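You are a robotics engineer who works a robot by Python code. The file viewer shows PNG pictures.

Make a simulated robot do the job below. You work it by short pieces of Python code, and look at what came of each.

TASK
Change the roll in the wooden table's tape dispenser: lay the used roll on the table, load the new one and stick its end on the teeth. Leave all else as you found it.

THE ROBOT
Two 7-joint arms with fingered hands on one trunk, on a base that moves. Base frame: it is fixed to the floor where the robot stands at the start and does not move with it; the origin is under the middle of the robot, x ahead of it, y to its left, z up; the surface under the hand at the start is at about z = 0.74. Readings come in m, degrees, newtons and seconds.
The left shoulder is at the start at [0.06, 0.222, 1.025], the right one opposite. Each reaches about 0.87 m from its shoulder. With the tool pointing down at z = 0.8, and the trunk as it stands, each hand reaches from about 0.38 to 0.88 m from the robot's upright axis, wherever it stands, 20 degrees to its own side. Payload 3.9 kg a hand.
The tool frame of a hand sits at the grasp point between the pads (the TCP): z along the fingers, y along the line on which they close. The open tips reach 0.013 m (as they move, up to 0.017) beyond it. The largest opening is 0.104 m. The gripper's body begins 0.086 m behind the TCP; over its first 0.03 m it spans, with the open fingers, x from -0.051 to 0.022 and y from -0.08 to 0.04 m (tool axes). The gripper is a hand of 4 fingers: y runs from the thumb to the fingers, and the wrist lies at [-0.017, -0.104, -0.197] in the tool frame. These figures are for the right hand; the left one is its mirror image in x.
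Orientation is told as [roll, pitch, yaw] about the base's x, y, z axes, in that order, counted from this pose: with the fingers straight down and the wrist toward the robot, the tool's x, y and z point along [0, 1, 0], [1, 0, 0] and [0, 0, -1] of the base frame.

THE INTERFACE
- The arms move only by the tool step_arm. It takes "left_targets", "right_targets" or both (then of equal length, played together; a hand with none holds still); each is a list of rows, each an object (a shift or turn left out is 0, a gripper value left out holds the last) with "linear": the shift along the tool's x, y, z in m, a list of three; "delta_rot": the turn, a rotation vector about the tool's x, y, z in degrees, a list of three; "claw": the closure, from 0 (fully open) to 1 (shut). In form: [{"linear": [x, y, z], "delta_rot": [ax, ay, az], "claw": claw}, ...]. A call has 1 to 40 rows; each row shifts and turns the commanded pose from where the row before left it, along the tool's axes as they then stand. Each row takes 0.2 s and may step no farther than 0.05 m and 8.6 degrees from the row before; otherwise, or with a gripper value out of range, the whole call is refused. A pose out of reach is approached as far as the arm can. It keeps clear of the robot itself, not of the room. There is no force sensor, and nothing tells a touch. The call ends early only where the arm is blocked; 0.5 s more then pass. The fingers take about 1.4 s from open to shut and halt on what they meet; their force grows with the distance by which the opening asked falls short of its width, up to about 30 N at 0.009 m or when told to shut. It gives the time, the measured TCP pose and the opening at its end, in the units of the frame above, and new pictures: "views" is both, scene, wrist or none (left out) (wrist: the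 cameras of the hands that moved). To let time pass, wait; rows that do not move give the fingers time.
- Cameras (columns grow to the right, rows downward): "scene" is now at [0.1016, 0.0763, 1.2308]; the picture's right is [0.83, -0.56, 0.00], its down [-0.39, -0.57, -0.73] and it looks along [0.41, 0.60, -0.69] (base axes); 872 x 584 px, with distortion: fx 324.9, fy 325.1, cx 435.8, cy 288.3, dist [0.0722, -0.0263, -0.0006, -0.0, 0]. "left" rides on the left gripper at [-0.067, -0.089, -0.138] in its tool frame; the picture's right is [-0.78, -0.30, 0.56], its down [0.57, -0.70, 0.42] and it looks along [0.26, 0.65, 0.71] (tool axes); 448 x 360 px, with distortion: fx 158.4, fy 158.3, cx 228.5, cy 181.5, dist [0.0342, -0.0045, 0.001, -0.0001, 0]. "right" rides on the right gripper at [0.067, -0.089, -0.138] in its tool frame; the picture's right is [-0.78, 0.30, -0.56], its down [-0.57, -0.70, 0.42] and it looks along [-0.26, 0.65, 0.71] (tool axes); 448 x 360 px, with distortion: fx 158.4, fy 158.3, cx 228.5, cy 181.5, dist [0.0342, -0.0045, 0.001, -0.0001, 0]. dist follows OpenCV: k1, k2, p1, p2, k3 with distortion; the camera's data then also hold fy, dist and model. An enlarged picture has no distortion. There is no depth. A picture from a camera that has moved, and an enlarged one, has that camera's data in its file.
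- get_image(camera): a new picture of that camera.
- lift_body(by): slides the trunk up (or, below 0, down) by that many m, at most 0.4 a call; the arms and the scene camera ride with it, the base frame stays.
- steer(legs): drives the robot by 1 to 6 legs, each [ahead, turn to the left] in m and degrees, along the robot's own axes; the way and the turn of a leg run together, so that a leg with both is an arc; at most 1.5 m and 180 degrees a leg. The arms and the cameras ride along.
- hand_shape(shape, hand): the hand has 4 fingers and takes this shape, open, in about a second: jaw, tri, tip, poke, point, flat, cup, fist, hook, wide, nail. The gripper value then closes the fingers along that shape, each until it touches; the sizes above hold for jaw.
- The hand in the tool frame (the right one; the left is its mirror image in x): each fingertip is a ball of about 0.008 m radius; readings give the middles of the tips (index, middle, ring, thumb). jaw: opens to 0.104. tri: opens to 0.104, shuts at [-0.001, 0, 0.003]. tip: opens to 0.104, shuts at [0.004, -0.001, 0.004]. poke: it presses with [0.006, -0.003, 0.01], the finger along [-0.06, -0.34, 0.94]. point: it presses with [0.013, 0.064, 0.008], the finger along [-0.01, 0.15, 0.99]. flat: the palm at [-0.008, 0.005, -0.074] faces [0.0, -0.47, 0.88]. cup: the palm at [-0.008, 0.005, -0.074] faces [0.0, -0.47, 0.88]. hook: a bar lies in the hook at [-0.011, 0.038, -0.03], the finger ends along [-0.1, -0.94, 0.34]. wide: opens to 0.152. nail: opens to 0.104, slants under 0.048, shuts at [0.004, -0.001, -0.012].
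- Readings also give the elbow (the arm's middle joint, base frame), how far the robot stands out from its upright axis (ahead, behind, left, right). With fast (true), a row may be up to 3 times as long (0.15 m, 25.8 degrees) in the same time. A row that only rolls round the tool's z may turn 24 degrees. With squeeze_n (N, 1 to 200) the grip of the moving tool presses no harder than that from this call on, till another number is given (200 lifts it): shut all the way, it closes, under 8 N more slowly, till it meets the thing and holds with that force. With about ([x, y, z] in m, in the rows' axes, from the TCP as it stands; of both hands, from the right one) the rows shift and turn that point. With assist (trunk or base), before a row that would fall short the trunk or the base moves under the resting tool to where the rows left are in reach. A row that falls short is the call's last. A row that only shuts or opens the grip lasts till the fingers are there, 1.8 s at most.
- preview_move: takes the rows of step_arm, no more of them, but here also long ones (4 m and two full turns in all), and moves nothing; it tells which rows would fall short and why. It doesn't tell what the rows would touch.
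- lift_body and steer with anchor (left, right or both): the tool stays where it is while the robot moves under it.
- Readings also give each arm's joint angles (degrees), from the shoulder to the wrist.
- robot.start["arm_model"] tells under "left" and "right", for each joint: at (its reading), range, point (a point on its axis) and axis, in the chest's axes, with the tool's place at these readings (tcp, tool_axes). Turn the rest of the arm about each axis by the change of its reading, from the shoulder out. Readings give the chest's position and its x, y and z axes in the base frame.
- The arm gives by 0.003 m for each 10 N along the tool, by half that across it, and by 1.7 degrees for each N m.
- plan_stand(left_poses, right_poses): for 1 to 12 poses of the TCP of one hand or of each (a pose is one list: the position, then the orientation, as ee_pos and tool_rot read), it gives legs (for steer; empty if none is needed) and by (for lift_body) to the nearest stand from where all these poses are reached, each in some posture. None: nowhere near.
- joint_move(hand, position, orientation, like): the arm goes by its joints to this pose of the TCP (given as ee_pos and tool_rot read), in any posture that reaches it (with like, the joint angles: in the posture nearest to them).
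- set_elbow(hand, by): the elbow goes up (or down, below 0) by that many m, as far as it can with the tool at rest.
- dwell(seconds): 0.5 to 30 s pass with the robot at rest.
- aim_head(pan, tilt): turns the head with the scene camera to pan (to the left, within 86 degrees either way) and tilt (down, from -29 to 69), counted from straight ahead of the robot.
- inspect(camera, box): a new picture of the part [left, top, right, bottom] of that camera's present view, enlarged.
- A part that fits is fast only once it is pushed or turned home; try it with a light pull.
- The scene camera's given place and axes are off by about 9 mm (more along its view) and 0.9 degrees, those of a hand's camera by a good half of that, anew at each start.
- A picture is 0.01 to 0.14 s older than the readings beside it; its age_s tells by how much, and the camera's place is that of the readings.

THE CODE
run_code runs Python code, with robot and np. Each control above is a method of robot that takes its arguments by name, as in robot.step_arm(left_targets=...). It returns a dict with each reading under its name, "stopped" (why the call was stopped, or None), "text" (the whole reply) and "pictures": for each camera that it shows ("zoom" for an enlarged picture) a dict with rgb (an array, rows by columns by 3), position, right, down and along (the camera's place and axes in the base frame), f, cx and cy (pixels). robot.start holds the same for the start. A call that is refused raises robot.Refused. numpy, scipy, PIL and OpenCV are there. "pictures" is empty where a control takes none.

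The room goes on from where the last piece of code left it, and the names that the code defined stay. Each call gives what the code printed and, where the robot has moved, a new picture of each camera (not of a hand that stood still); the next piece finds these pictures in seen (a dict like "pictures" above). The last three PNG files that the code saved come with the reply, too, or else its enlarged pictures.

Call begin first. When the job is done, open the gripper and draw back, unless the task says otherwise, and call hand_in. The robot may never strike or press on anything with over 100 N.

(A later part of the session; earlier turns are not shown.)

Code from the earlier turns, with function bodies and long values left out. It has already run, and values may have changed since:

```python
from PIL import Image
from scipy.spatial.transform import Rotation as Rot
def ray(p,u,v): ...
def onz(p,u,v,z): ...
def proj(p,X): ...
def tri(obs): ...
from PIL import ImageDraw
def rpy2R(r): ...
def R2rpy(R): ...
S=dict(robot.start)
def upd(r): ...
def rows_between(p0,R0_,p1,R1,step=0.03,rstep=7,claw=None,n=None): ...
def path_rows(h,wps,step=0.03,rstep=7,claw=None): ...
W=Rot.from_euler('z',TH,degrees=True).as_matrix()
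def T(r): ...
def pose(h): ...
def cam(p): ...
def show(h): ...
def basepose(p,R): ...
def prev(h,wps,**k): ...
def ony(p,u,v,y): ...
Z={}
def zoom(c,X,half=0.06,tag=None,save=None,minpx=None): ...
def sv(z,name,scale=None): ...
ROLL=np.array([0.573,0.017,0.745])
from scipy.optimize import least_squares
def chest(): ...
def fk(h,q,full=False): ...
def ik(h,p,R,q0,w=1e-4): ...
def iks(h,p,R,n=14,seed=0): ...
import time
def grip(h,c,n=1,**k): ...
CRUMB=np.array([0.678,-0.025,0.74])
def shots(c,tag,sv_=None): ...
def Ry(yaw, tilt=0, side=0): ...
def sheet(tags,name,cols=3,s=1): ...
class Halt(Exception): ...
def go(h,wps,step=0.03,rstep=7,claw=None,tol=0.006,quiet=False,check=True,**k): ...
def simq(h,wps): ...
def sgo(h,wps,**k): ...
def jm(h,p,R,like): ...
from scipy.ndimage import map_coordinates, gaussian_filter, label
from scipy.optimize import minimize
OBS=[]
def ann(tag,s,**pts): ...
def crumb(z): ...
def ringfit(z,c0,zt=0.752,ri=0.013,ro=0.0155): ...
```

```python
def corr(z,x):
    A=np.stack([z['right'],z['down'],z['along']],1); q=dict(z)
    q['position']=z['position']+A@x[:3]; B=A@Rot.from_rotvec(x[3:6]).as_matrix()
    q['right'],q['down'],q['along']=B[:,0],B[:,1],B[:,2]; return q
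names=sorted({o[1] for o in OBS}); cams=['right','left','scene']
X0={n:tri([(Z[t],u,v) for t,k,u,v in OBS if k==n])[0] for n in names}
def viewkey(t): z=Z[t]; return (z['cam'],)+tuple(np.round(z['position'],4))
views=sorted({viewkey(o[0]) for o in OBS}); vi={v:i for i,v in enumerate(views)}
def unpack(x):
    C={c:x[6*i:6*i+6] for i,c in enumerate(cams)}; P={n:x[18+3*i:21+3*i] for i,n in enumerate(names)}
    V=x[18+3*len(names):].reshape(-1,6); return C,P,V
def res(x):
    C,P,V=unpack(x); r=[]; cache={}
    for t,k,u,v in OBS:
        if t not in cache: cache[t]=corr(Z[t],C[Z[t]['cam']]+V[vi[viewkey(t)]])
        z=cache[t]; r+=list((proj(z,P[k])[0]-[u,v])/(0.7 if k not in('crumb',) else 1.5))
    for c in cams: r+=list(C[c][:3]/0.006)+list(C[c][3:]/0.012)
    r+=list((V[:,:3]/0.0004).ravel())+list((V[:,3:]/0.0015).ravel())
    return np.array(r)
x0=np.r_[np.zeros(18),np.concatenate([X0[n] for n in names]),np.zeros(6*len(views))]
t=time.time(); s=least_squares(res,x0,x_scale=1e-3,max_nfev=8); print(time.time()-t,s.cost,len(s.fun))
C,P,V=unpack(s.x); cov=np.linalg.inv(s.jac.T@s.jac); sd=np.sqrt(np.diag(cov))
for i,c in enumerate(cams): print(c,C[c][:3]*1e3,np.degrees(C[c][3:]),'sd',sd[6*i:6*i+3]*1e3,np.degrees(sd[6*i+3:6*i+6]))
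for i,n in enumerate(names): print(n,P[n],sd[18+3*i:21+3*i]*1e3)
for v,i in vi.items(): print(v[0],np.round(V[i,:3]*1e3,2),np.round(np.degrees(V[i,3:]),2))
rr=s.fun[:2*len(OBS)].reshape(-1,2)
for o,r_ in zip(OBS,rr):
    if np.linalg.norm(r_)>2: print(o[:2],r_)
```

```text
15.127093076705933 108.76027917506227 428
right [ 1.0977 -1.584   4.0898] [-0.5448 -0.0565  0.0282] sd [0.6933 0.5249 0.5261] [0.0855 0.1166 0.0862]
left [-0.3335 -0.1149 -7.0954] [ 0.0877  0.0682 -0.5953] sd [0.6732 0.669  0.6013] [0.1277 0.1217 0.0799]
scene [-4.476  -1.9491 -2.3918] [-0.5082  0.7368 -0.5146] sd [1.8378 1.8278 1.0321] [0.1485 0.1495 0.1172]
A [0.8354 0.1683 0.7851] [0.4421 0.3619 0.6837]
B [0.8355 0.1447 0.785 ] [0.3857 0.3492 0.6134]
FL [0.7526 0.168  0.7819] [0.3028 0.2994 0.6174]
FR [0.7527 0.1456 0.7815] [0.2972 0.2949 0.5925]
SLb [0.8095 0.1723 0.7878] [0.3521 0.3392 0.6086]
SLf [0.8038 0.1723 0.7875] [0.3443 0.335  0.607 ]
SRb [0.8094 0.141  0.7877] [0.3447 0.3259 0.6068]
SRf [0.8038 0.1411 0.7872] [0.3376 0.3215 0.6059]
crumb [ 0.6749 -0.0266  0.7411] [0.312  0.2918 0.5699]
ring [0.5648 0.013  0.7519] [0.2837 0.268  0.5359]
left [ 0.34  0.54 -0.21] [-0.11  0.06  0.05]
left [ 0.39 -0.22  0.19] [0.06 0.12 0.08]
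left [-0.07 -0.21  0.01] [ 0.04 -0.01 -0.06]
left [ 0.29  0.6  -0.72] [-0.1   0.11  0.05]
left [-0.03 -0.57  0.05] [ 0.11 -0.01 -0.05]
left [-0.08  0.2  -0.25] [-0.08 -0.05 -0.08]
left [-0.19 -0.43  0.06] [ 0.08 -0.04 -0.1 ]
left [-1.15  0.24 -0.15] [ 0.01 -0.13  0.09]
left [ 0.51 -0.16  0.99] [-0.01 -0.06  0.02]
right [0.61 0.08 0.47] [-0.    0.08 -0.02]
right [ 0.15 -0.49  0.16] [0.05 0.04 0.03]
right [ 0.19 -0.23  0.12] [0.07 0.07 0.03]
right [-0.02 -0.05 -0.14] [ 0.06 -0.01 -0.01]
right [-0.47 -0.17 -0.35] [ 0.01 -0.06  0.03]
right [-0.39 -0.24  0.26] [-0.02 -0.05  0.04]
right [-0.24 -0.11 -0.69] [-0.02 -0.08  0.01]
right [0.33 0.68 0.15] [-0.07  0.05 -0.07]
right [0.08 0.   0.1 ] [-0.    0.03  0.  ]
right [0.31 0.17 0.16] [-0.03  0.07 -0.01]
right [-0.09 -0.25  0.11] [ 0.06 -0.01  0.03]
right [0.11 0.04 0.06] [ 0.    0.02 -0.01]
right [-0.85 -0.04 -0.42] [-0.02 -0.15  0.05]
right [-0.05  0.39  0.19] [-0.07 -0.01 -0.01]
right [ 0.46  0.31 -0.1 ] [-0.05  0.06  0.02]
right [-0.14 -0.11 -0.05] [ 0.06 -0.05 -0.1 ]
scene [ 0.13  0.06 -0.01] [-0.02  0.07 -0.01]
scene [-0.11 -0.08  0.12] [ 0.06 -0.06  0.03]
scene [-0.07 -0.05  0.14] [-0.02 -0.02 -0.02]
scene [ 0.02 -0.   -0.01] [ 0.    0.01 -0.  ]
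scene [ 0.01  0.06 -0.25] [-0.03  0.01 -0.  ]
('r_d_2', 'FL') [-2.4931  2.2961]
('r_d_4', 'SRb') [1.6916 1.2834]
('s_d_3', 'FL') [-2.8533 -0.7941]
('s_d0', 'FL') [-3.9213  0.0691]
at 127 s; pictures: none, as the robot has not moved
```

```python
CC={c:C[c].copy() for c in cams}; PD={k:v.copy() for k,v in P.items()}
ZR=Z; Z={}
for t,z in ZR.items():
    k=(z['cam'],)+tuple(np.round(z['position'],4))
    Z[t]=corr(z,CC[z['cam']]+(V[vi[k]] if k in vi else 0))
def cam(p,c=None):
    q=dict(p)
    for k in('position','right','down','along'): q[k]=W.T@np.array(p[k],float)
    return corr(q,CC[c]) if c else q
def zoom(c,X,half=0.06,tag=None,save=None,minpx=None):
    X=np.array(X,float)
    r=upd(robot.get_image(camera=c)); p=cam(r['pictures'][c],c)
    uv=proj(p,X)[0]; H,Wd=p['rgb'].shape[:2]
    e=proj(p,[X+half*p['down'],X-half*p['down']]); hh=np.linalg.norm(e[0]-e[1])/2
    hh=max(hh,H/14 if minpx is None else minpx); hw=hh*Wd/H
    box=[int(max(0,uv[0]-hw)),int(max(0,uv[1]-hh)),int(min(Wd,uv[0]+hw)),int(min(H,uv[1]+hh))]
    r=upd(robot.inspect(camera=c,box=box)); z=cam(r['pictures']['zoom'],c)
    z['cam']=c; z['L']=pose('left'); z['R']=pose('right'); z['tipsL']=S['left_fingertips']; z['tipsR']=S['right_fingertips']; z['head']=S['head pan, tilt']
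    if tag: Z[tag]=z
    if save: sv(z,save)
    return z
def px(t,u,v):
    z=Z[t] if isinstance(t,str) else t; s=2 if z['rgb'].shape[1]<500 else 1
    return (z,(u+0.5)/s-0.5,(v+0.5)/s-0.5)
def onplane(o3,n,d):
    o,dd=ray(*o3); n=np.array(n,float); return o+dd*(d-o@n)/(dd@n)
def circ(c,ax,r,n=72):
    ax=np.array(ax,float); ax/=np.linalg.norm(ax); a=np.cross(ax,[0.3,0.5,0.8]); a/=np.linalg.norm(a); b=np.cross(ax,a)
    th=np.linspace(0,2*np.pi,n+1); return np.array(c)+r*(np.outer(np.cos(th),a)+np.outer(np.sin(th),b))
def overlay(t,curves,name=None,scale=None,gamma=1.0,dots=False):
    z=Z[t] if isinstance(t,str) else t; s=scale or (2 if z['rgb'].shape[1]<500 else 1)
    a=z['rgb'] if gamma==1 else (255*(z['rgb']/255.)**gamma).astype(np.uint8)
    im=Image.fromarray(a).resize((a.shape[1]*s,a.shape[0]*s),Image.BICUBIC); d=ImageDraw.Draw(im)
    cols=[(255,0,0),(0,255,0),(255,255,0),(255,0,255),(0,255,255),(255,128,0)]
    for i,cv in enumerate(curves):
        col=cols[i%6]
        if isinstance(cv,tuple): cv,col=cv
        uv=(proj(z,np.array(cv))+0.5)*s-0.5
        if len(uv)==1: d.ellipse([uv[0,0]-3,uv[0,1]-3,uv[0,0]+3,uv[0,1]+3],outline=col)
        elif dots or len(uv)>30:
            for q in uv: d.rectangle([q[0]-0.5,q[1]-0.5,q[0]+0.5,q[1]+0.5],fill=col)
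        else: d.line([tuple(q) for q in uv],fill=col,width=1)
    if name: im.save(name)
    return im
print('old tab corners',tri([px('r_d_3',235,432),px('l_d_3',584,521),px('l_d_2',641,387),px('l_d_5',623,435)]),tri([px('r_d_3',278,506),px('l_d_3',631,451),px('l_d_5',643,343),px('r_d_2',243,323)]))
print('scoop edge',tri([px('r_d_3',148,405),px('l_d_3',606,593),px('r_d_2',269,149)]), tri([px('l_d_3',709,448),px('l_d_2',676,236)]))
print('teeth L',tri([px('r_d_2',110,13),px('l_d_5',704,562),px('r_d_4',43,4),px('r_d_1',61,48)]),'R',tri([px('l_d_5',750,350),px('l_d_2',857,186),px('l_d_4',859,73),px('r_d_7',147,428)]))
pts=[onplane(px('r_d_4',*uv),[0,1,0],0.1506) for uv in[(320,233),(360,213),(410,206),(470,212),(520,240),(560,285),(582,340),(584,375)]]
def fitc(pts):
    pts=np.array(pts); A=np.c_[2*pts,np.ones(len(pts))]; s=np.linalg.lstsq(A,(pts**2).sum(1),rcond=None)[0]; return s[:2],np.sqrt(s[2]+s[0]**2+s[1]**2)
print(fitc(np.array(pts)[:,[0,2]]))
pts=[onplane(px('l_d_4',*uv),[0,1,0],0.1626) for uv in[(324,385),(326,345),(350,295),(400,260),(460,249),(520,258),(580,285)]]
print(fitc(np.array(pts)[:,[0,2]]))
c=np.array([0.8066,0.1566,0.776]); ey=np.array([0,1.,0])
cv=[circ(c+0.006*ey,ey,0.0225),circ(c-0.006*ey,ey,0.0225),circ(c+0.011*ey,ey,0.0127),circ(c-0.011*ey,ey,0.0127)]
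overlay('r_d_2',cv,'a.png',gamma=0.7); overlay('l_d_2',cv,'b.png',gamma=0.7); overlay('r_d_4',cv,'c.png',gamma=0.7)
```

```text
old tab corners (array([0.785 , 0.1618, 0.7625]), [0.00011024022236507651, 0.00018821798701072949, 5.865292803124055e-05, 3.7683743292982405e-05]) (array([0.7849, 0.1502, 0.763 ]), [0.00020222176647072482, 0.00032978228021127723, 0.00014136563035673324, 0.0002073142268817851])
scoop edge (array([0.7728, 0.1682, 0.7734]), [0.00028160427017672845, 0.00019043678319122833, 0.00011151273897149253]) (array([0.7718, 0.1455, 0.7746]), [0.0002965879148541403, 0.00029658791485408795])
teeth L (array([0.7449, 0.1685, 0.7819]), [0.0003713214575808654, 0.0002689514425989898, 0.00024095129699044942, 0.00021207514745703353]) R (array([0.7448, 0.1459, 0.7823]), [0.0002992055129030699, 0.0002221133525343029, 0.00016653017362028942, 7.082198550587187e-05])
(array([0.8068, 0.7748]), np.float64(0.022340797575131056))
(array([0.8058, 0.7765]), np.float64(0.021488033289322188))
at 127 s; pictures: a.png, b.png, c.png
```

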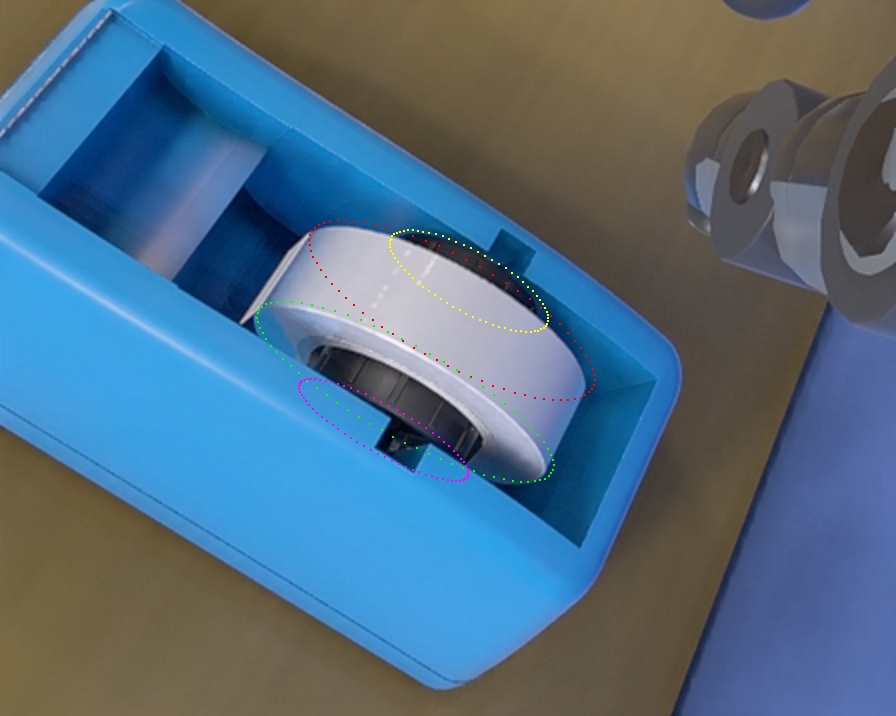

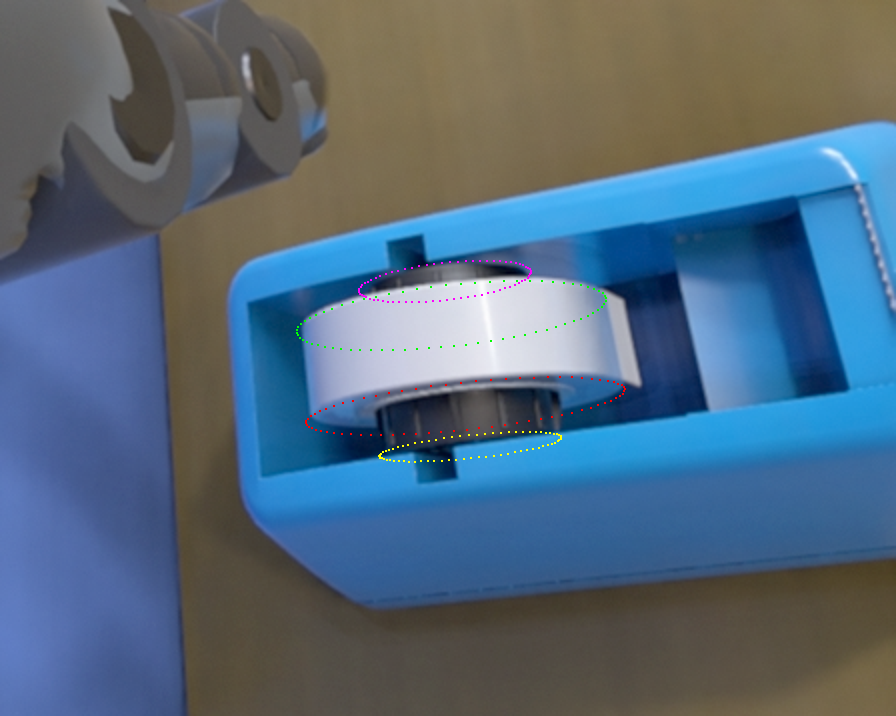

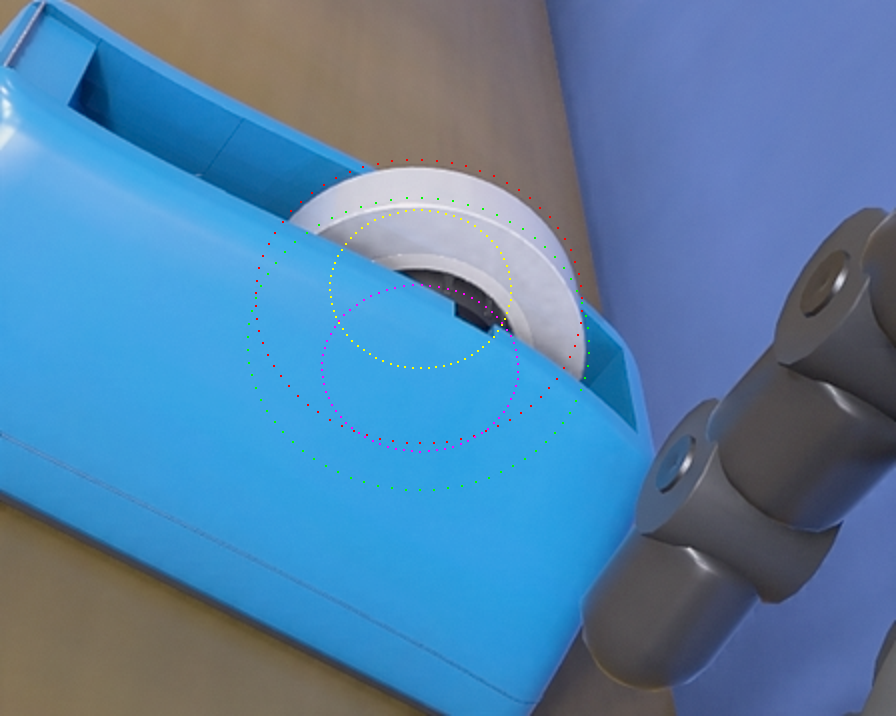

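```python
c=PD['ring'].copy(); ez=np.array([0,0,1.])
cv=[circ(c,ez,0.013),circ(c,ez,0.0153),circ(c-0.0008*ez,ez,0.025),circ(c-0.0128*ez,ez,0.025)]
overlay('r_r_9',cv,'a.png',gamma=0.7); overlay('l_r_8',cv,'b.png',gamma=0.7); overlay('l_r_6',cv,'c.png',gamma=0.7)
```

```text
at 127 s; pictures: a.png, b.png, c.png
```

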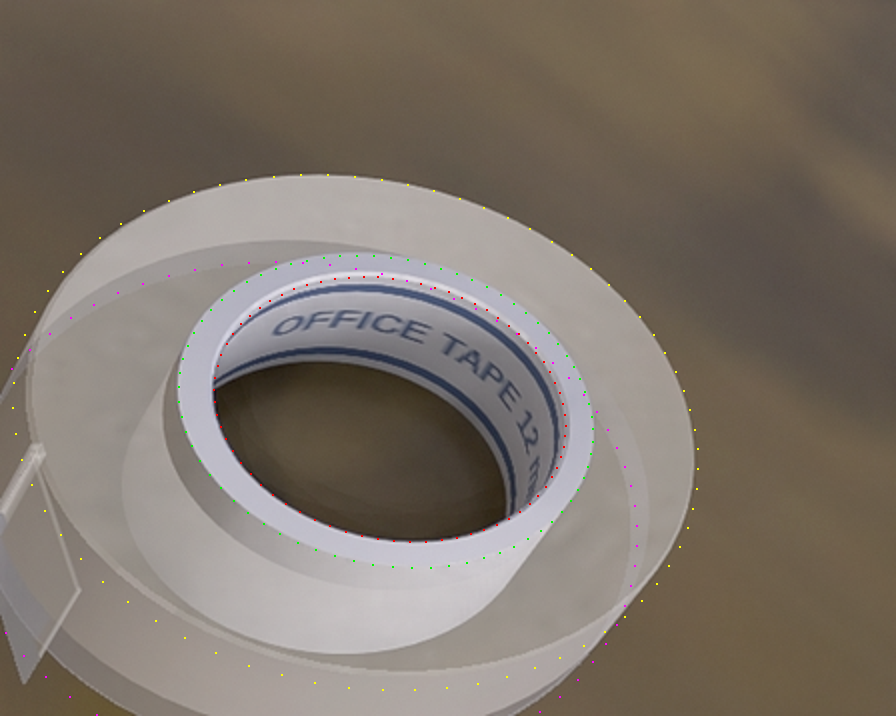

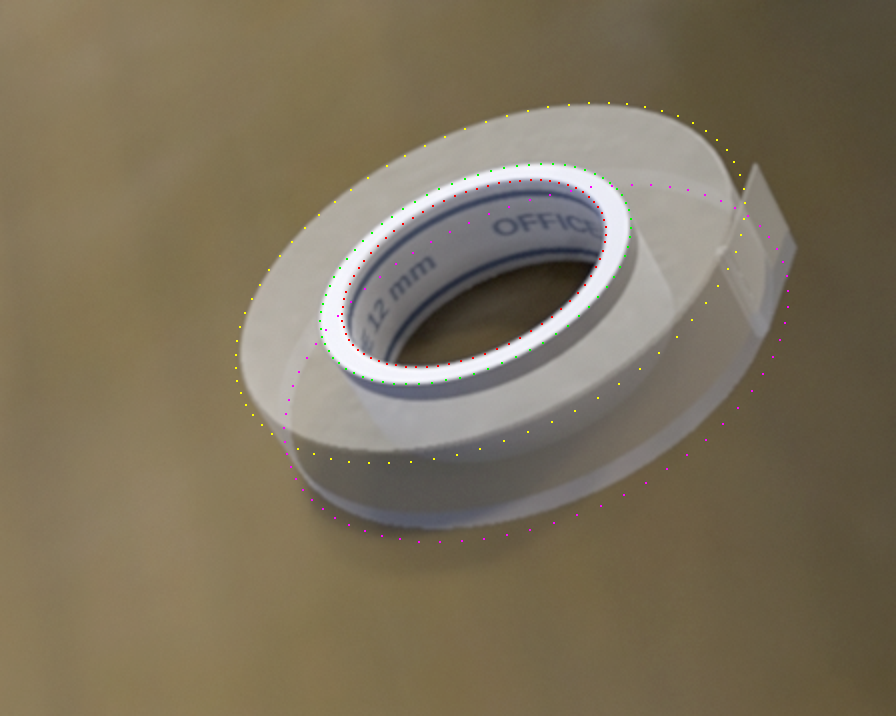

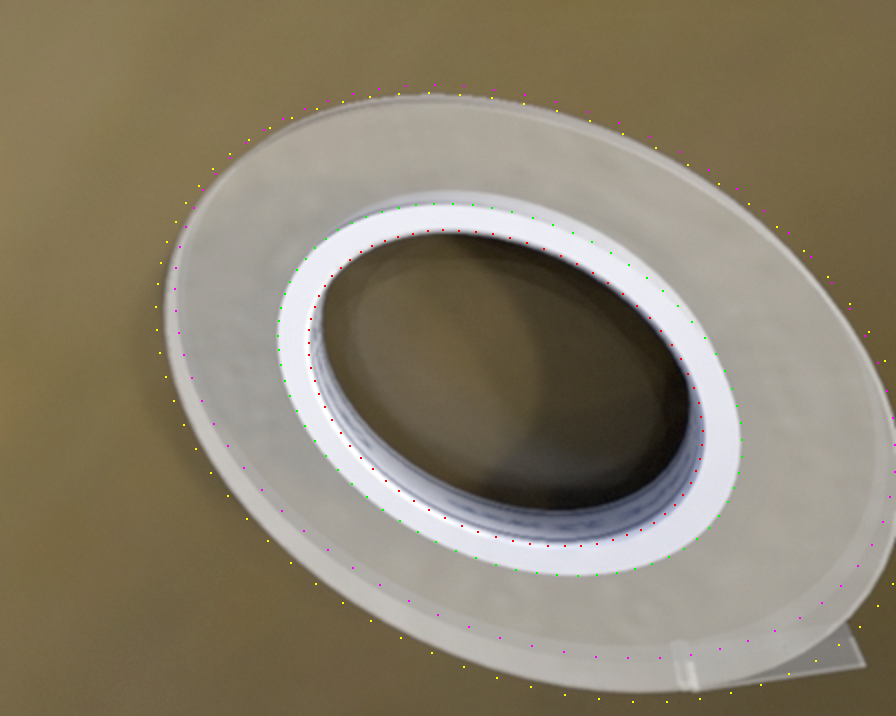

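```python
a=tri([px('r_r_9',38,450),px('l_r_8',722,250),px('l_r_6',692,688)]); b=tri([px('r_r_9',80,590),px('l_r_8',755,163),px('l_r_6',865,665)]); print(a,b)
for q in(a[0],b[0]): d=q-PD['ring']; print(np.hypot(*d[:2]),np.degrees(np.arctan2(d[1],d[0])))
print(np.linalg.norm(a[0]-b[0]), tri([px('r_r_9',24,684),px('l_r_8',797,245),px('l_r_6',848,625)]))
print('table back edge',onz(*px('r_d_2',672,716),0.74),onz(*px('r_d_2',825,305),0.74),onz(*px('l_d_2',160,240),0.74),onz(*px('l_d_2',185,700),0.74))
z=zoom('scene',[0.88,0.60,0.74],0.1,None,'a.png')
upd(robot.aim_head(pan=45,tilt=45)); z=zoom('scene',[0.88,0.60,0.70],0.12,'s_wall','a.png')
p=cam(upd(robot.get_image(camera='scene'))['pictures']['scene'],'scene'); Z['s_full']=p; sv(p,'b.png')
upd(robot.aim_head(pan=0,tilt=45))
```

```text
(array([0.5442, 0.0255, 0.7517]), [0.00015275520592511753, 9.005114696115762e-05, 0.00015491366064919506]) (array([0.5383, 0.0158, 0.7517]), [0.00018212618067374702, 0.0001172068975579857, 8.975305619745728e-05])
0.024099112175853275 148.73083225188245
0.026601817484643263 174.00931298097467
0.01135962723283986 (array([0.5382, 0.0158, 0.7404]), [0.00018997585410133482, 0.0001293578114545919, 8.972666058300422e-05])
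table back edge [0.8817 0.1419 0.74  ] [0.8809 0.2143 0.74  ] [0.8813 0.1189 0.74  ] [0.8814 0.1937 0.74  ]
at 130 s; pictures: scene, a.png, b.png
```

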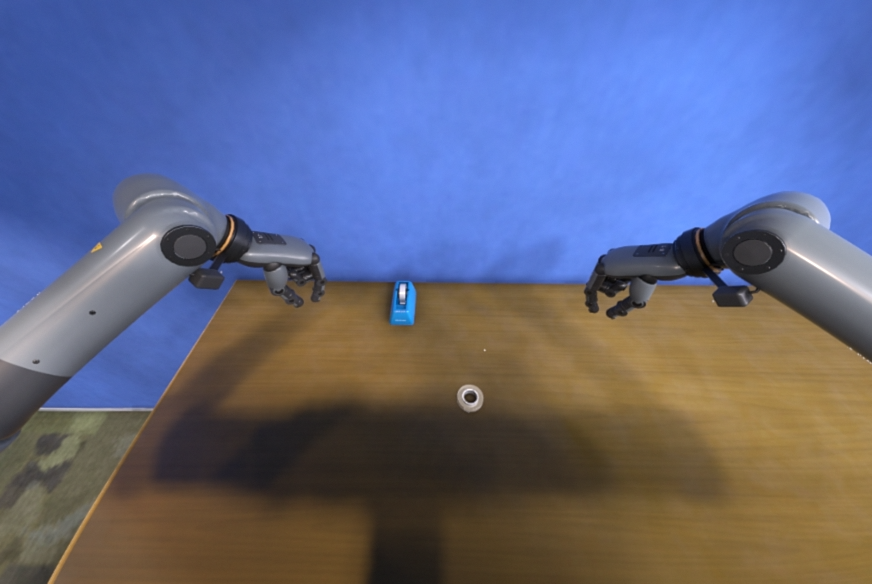

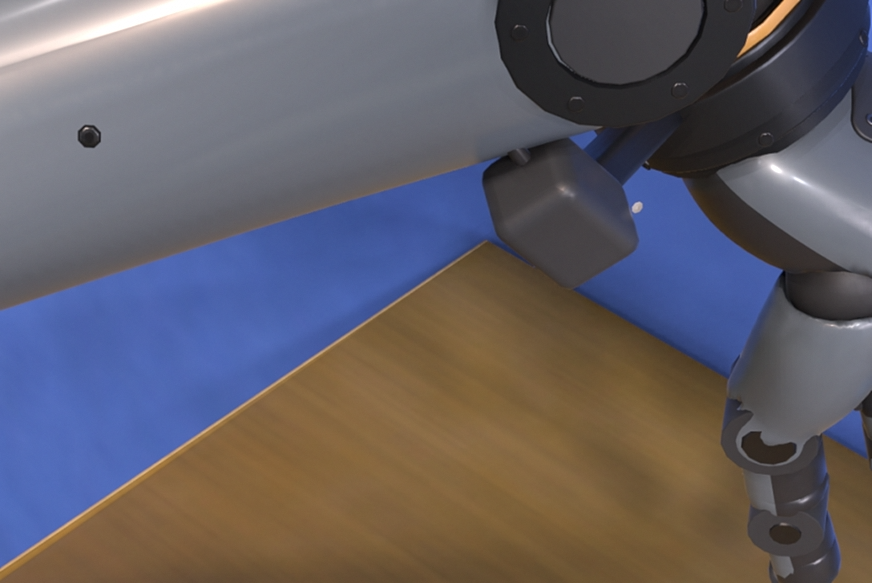

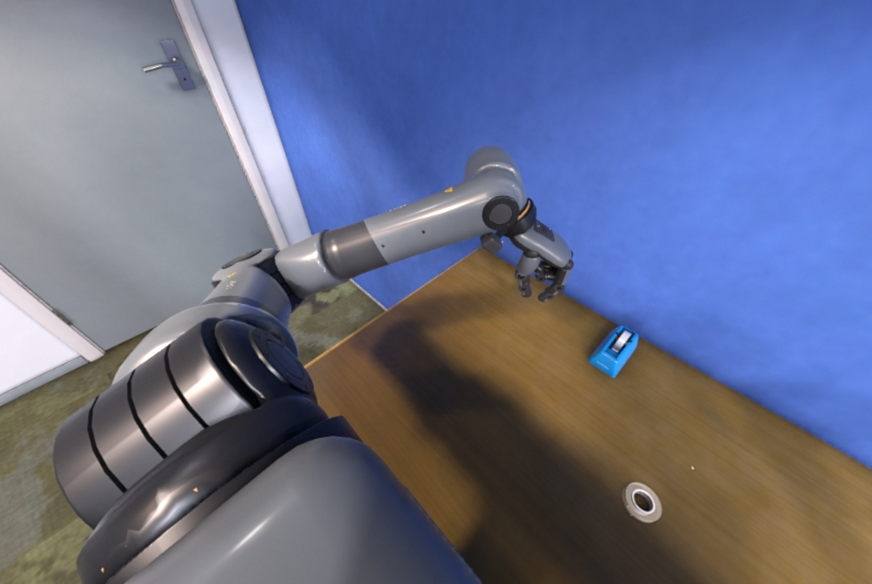

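```python
def tips(h):
    p,R=pose(h); return p+np.array(S[h+'_fingertips'])@R.T
def frame(d,zp):
    d=np.array(d,float); d/=np.linalg.norm(d); z=np.array(zp,float)-d*(d@zp); z/=np.linalg.norm(z); return np.stack([np.cross(d,z),d,z],1)
def pinchpose(h,M,d,zp,tp=None,idx=(0,)):
    tp=np.array(S[h+'_fingertips']) if tp is None else np.array(tp)
    a=tp[3]; b=tp[list(idx)].mean(0)
    R=frame(d,zp)@frame(b-a,[0,0,1.]).T
    return np.array(M)-R@((a+b)/2),R
def fine(h,p,R,tol=0.0007,n=3,**k):
    for i in range(n):
        p0,R0_=pose(h); e=np.linalg.norm(p-p0); a=np.degrees(Rot.from_matrix(R0_.T@R).magnitude())
        if e<tol and a<0.35: break
        go(h,[(p,R)],quiet=True,check=False,**k)
    show(h)
def ball(z,c,r=0.008): return circ(c,np.array(c)-z['position'],r,36)
grip('left',0.52); print(S['left_finger_gap'],S['left_fingertips'])
UC=np.array([0.8063,0.1561,0.7757])
bk=UC+0.0298*np.array([np.cos(np.radians(36.5)),0,np.sin(np.radians(36.5))]); fr=UC+0.0298*np.array([-np.cos(np.radians(13.5)),0,np.sin(np.radians(13.5))])
M=(bk+fr)/2; d=bk-fr; print(M,np.linalg.norm(d),np.linalg.norm(np.subtract(S['left_fingertips'][0],S['left_fingertips'][3])))
pg,Rg=pinchpose('left',M,d,np.array([0,0,-1.])); print(pg,R2rpy(Rg))
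sgo('left',[(pg+[-0.03,0.02,0.08],Rg),(pg+[0,0,0.03],Rg)]); fine('left',pg+[0,0,0.03],Rg)
print(tips('left'))
def look(h,X,half=0.05,tag='t',extra=[],cams=None,gamma=0.8,balls=True):
    for c,nm in zip(cams or [h,'scene'],['a.png','b.png','c.png']):
        z=zoom(c,X,half,tag+'_'+c[0]); tp=tips(h)
        overlay(z,([(ball(z,tp[i]),(255,255,0)) for i in((0,3) if S[h+'_shape']!='tri' else (0,1,3))] if balls else [])+extra,nm,gamma=gamma)
def dispwire(o=np.zeros(3)):
    g=lambda *n:np.array([PD[k]+o for k in n])
    return [(g('SLf','SLb'),(255,0,0)),(g('SRf','SRb'),(255,0,0)),(g('A','B'),(255,0,0)),(g('FL','FR'),(255,0,0))]
look('left',UC+[0,0,0.025],extra=dispwire())
```

```text
0.049 [[-0.0094, 0.0316, 0.0036], [0.0116, -0.0032, -0.0458], [0.0304, -0.0071, -0.0542], [0.0003, -0.034, 0.0028]]
[0.8038 0.1561 0.788 ] 0.05401594410738438 0.06631809707764541
[0.8036 0.1608 0.7913] [ -1.8101 -12.0581   8.6023]
left pos [0.8046 0.1601 0.8249] rpy [ -2.1 -12.    8.5] gap 0.0491 q [35.8, 25.2, -44.7, 93.8, 1.1, -73.9, 64.3] elbow [0.4059 0.389  0.9213] t 134.1
left pos [0.8025 0.1596 0.8211] rpy [ -2.1 -12.    8.9] gap 0.0491 q [35.4, 25.0, -44.8, 93.9, 0.4, -74.1, 64.9] elbow [0.404  0.3852 0.9179] t 135.5
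[[0.8351 0.1551 0.8245]
 [0.788  0.1708 0.8648]
 [0.7797 0.1888 0.8715]
 [0.7702 0.1548 0.8113]]
at 136 s; pictures: scene, left, a.png, b.png
```

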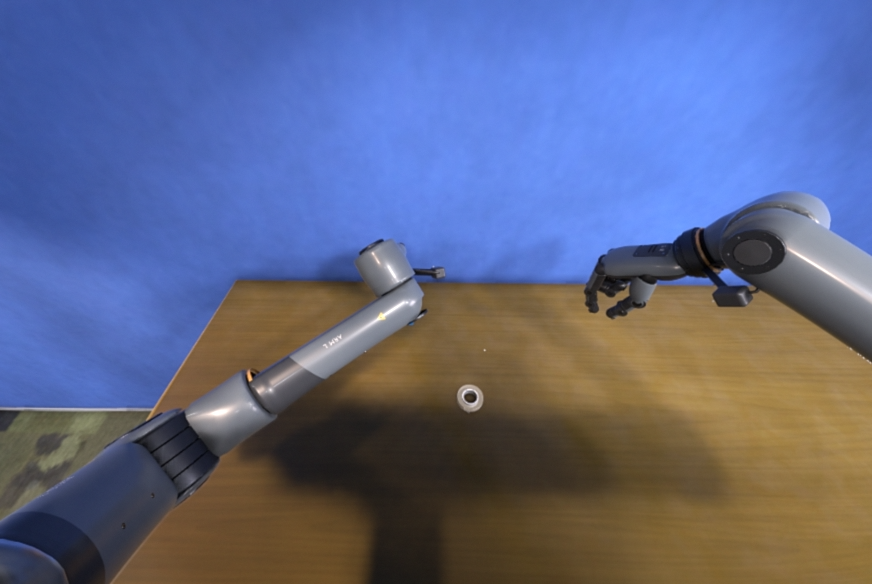

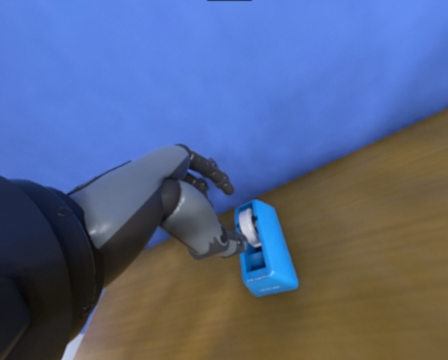

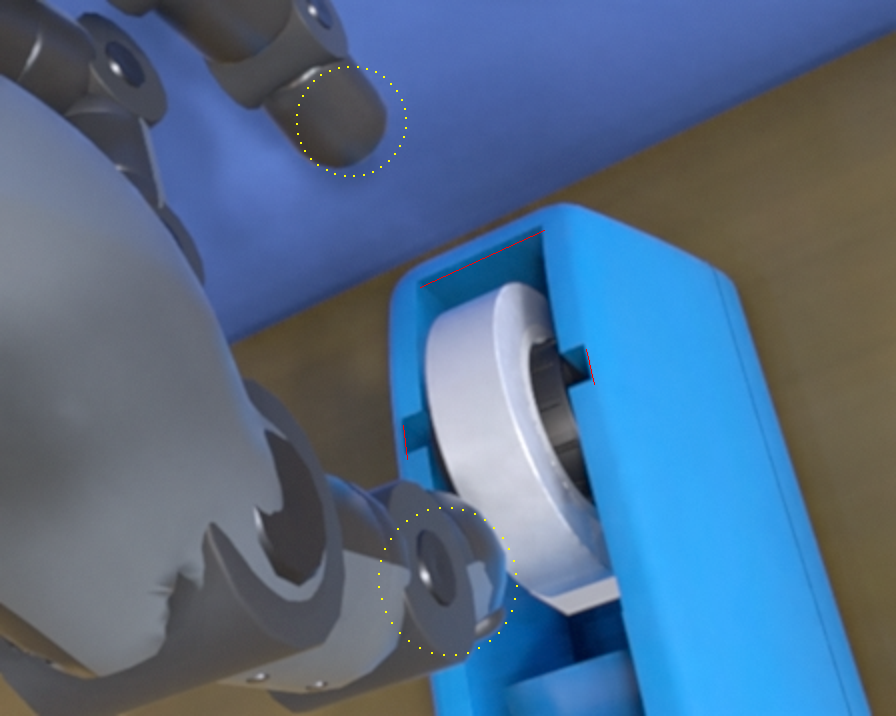

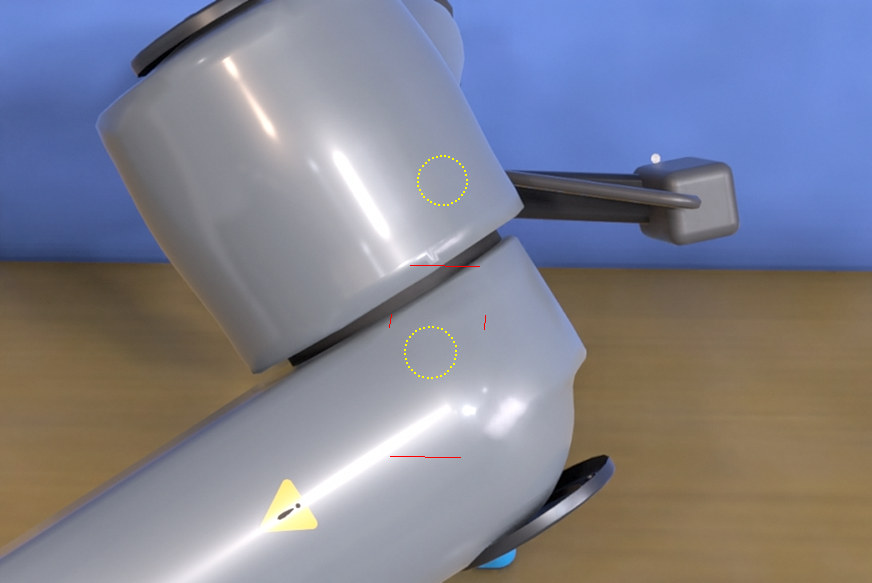

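```python
sgo('right',[([0.78,-0.02,0.83],Ry(70,20)),([0.80,0.04,0.785],Ry(75,25))])
look('left',UC+[0,0,0.025],extra=dispwire(),cams=['left','right'])
```

```text
right pos [0.7986 0.0391 0.7838] rpy [ -0.2 -24.9  75.1] gap 0.0106 q [41.4, 29.1, -30.1, 71.0, 95.5, -57.3, -61.6] elbow [ 0.4318 -0.2422  0.953 ] t 138.4
at 138 s; pictures: scene, right, a.png, b.png
```

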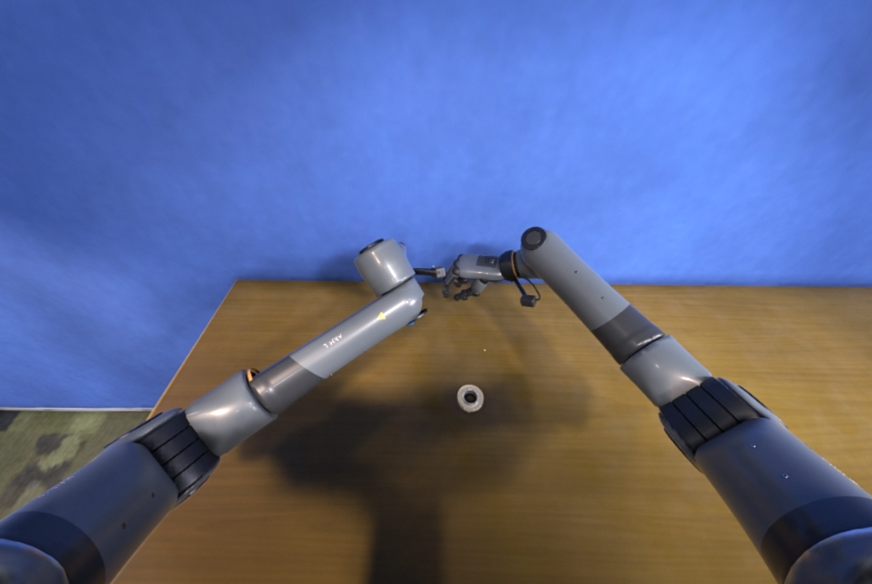

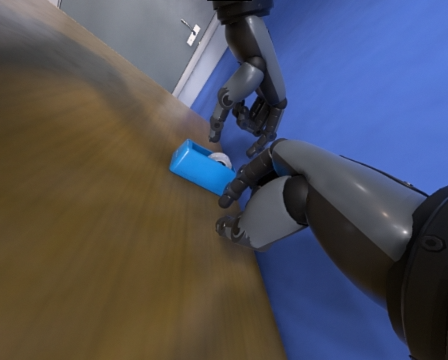

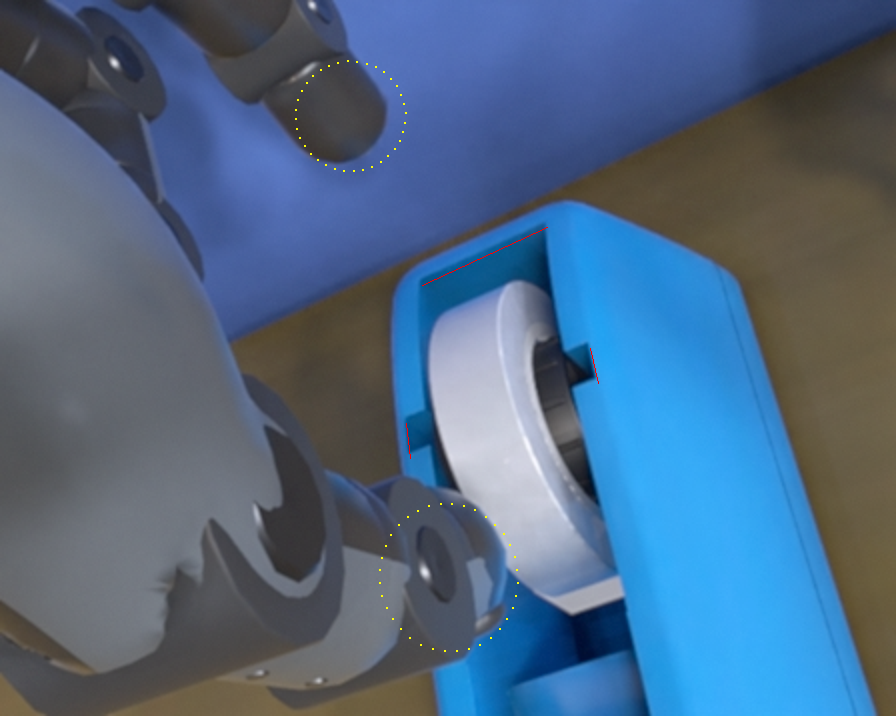

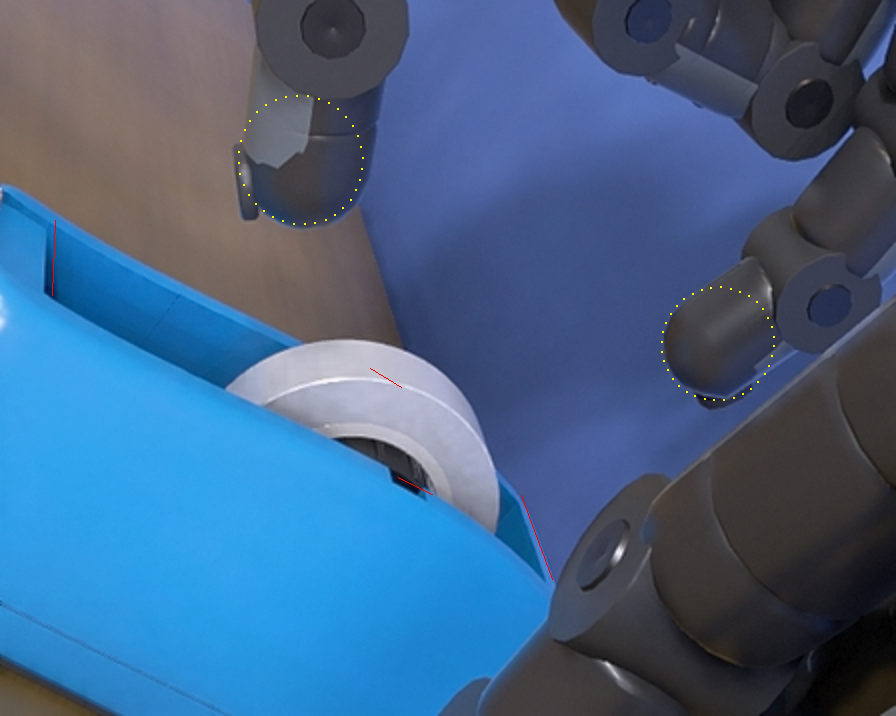

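```python
grip('left',0.58); print(S['left_finger_gap'],S['left_fingertips'])
pg,Rg=pinchpose('left',M+[0,-0.001,0],d,np.array([0,0,-1.])); print(pg,R2rpy(Rg))
fine('left',pg+[0,0,0.012],Rg); print(tips('left')[[0,3]])
go('left',[(pg+[0,0,0.002],Rg)],step=0.004); print(tips('left')[[0,3]])
look('left',UC+[0,0,0.015],0.04,extra=dispwire(),cams=['left','right'])
```

```text
0.0421 [[-0.0085, 0.0297, 0.0043], [0.0116, -0.0032, -0.0458], [0.0304, -0.0071, -0.0542], [-0.0008, -0.0294, 0.0031]]
[0.8022 0.1597 0.7915] [ -1.6614 -12.5457   7.6058]
left pos [0.8029 0.1594 0.8042] rpy [ -1.1 -12.6   7.2] gap 0.0421 q [34.3, 24.9, -46.2, 92.3, -1.2, -71.1, 64.8] elbow [0.3966 0.3899 0.9131] t 140.8
[[0.8336 0.1546 0.8066]
 [0.7752 0.155  0.7948]]
left pos [0.8017 0.1608 0.7934] rpy [ -1.6 -12.5   7.3] gap 0.0422 q [33.9, 25.6, -47.2, 91.7, -1.3, -69.4, 66.3] elbow [0.3966 0.3922 0.915 ] t 141.7
[[0.8324 0.156  0.7959]
 [0.774  0.1563 0.784 ]]
at 142 s; pictures: scene, left, a.png, b.png
```

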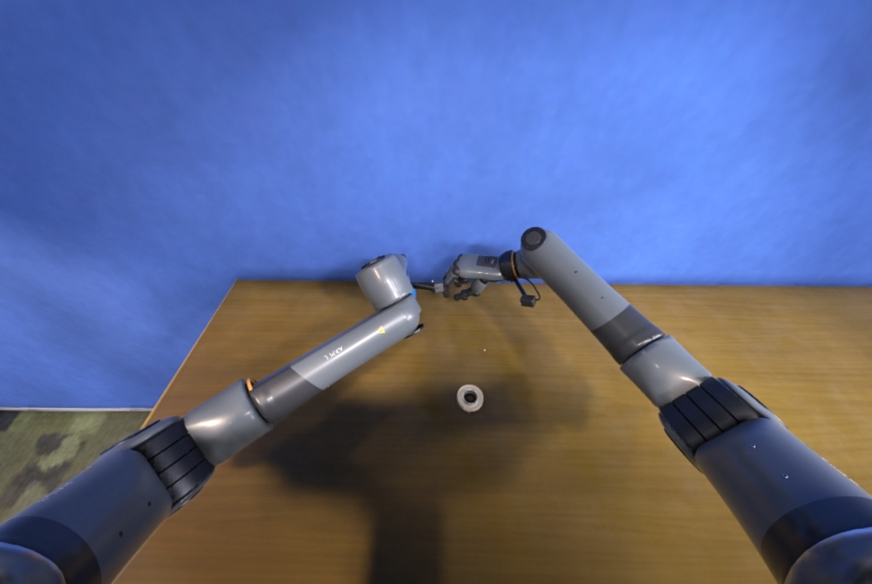

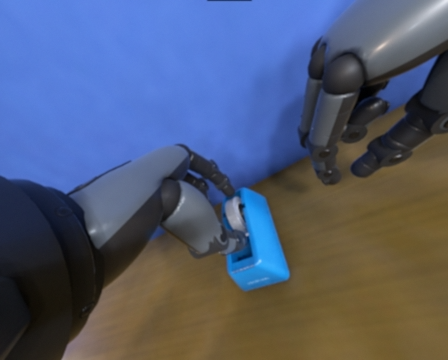

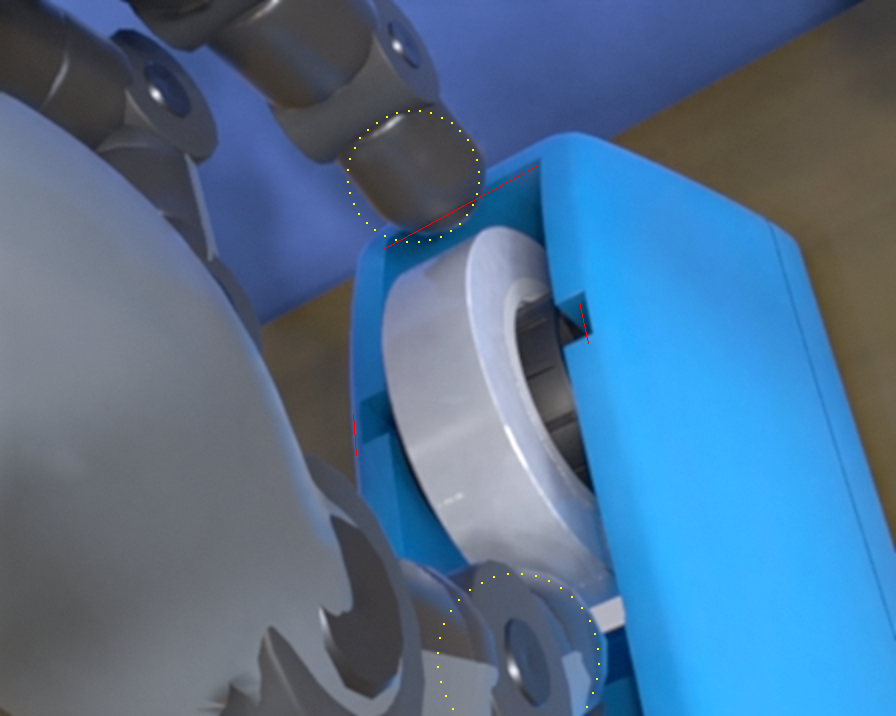

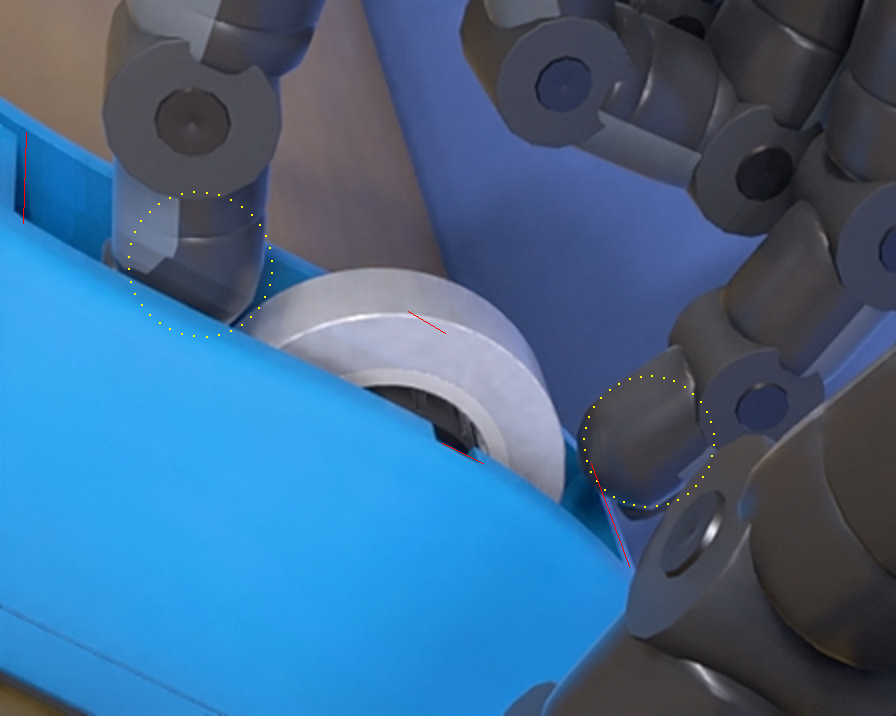

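```python
def rel(h,dp,step=0.004,rv=None,about=None,claw=None,quiet=False,**k):
    p,R=pose(h); p1=p+np.array(dp,float); R1=R
    if rv is not None:
        Q=Rot.from_rotvec(np.radians(rv)).as_matrix(); R1=Q@R
        if about is not None: p1=p1+np.array(about)+Q@(p-np.array(about))-p
    return go(h,[(p1,R1)],step=step,claw=claw,quiet=quiet,check=False,**k)
rel('left',[0,-0.0005,-0.002])
r=grip('left',1.0,squeeze_n=8); upd(robot.dwell(seconds=0.5)); show('left'); print(S['left_fingertips'],tips('left')[[0,3]])
look('left',UC+[0,0,0.015],0.04,extra=dispwire(),cams=['left','right'])
```

```text
left pos [0.8013 0.159  0.7934] rpy [ -1.6 -12.6   7.3] gap 0.0422 q [34.0, 25.5, -47.3, 91.4, -1.3, -69.4, 66.3] elbow [0.3985 0.3911 0.9142] t 142.2
left pos [0.8013 0.1599 0.7923] rpy [ -1.6 -12.6   7.4] gap 0.0347 q [33.9, 25.4, -47.4, 91.3, -1.5, -69.3, 66.5] elbow [0.3971 0.3904 0.911 ] t 143.8
[[-0.0086, 0.0239, 0.0039], [0.011, -0.0028, -0.0535], [0.0306, -0.0061, -0.0609], [0.0006, -0.0246, 0.0029]] [[0.8263 0.1544 0.7939]
 [0.7781 0.1575 0.7841]]
at 144 s; pictures: scene, left, a.png, b.png
```

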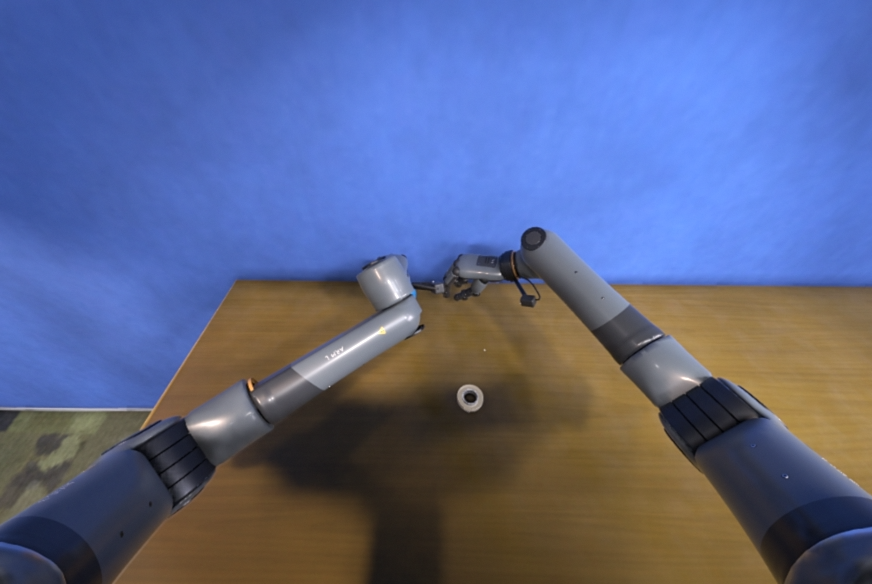

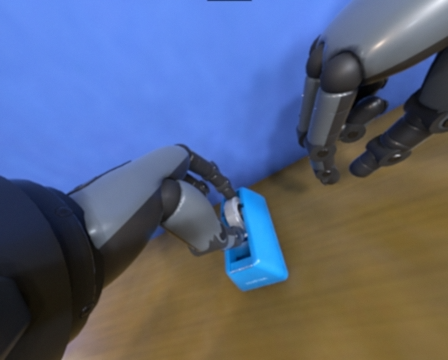

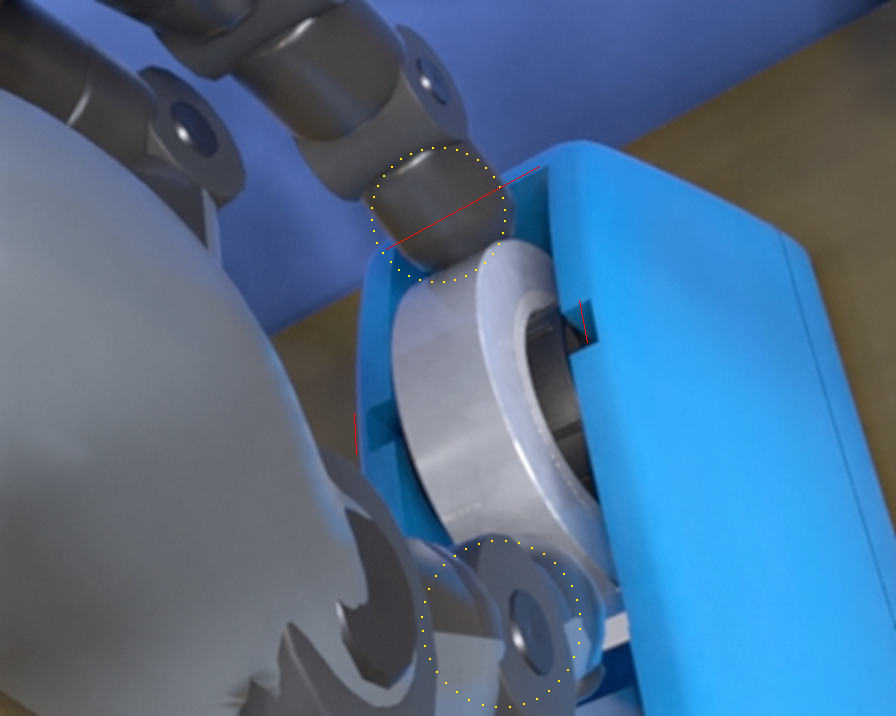

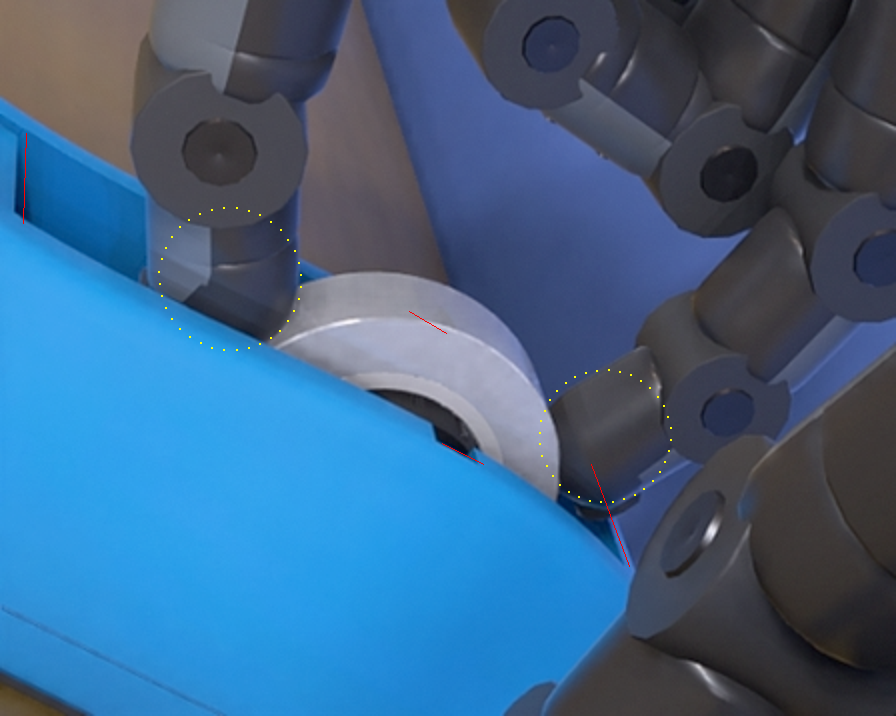

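```python
rel('left',[0,0,0.008],step=0.002); print(S['left_fingertips'])
look('left',UC+[0,0,0.015],0.04,extra=dispwire(),cams=['left','right'])
```

```text
left pos [0.8023 0.1589 0.8002] rpy [ -1.6 -12.5   7.4] gap 0.0249 q [34.2, 25.6, -46.8, 92.4, -0.9, -70.4, 65.8] elbow [0.3978 0.3906 0.9143] t 145.1
[[-0.008, 0.0168, 0.0036], [0.011, -0.0028, -0.0535], [0.0306, -0.0061, -0.0609], [0.0001, -0.0194, 0.0018]]
at 145 s; pictures: scene, left, a.png, b.png
```

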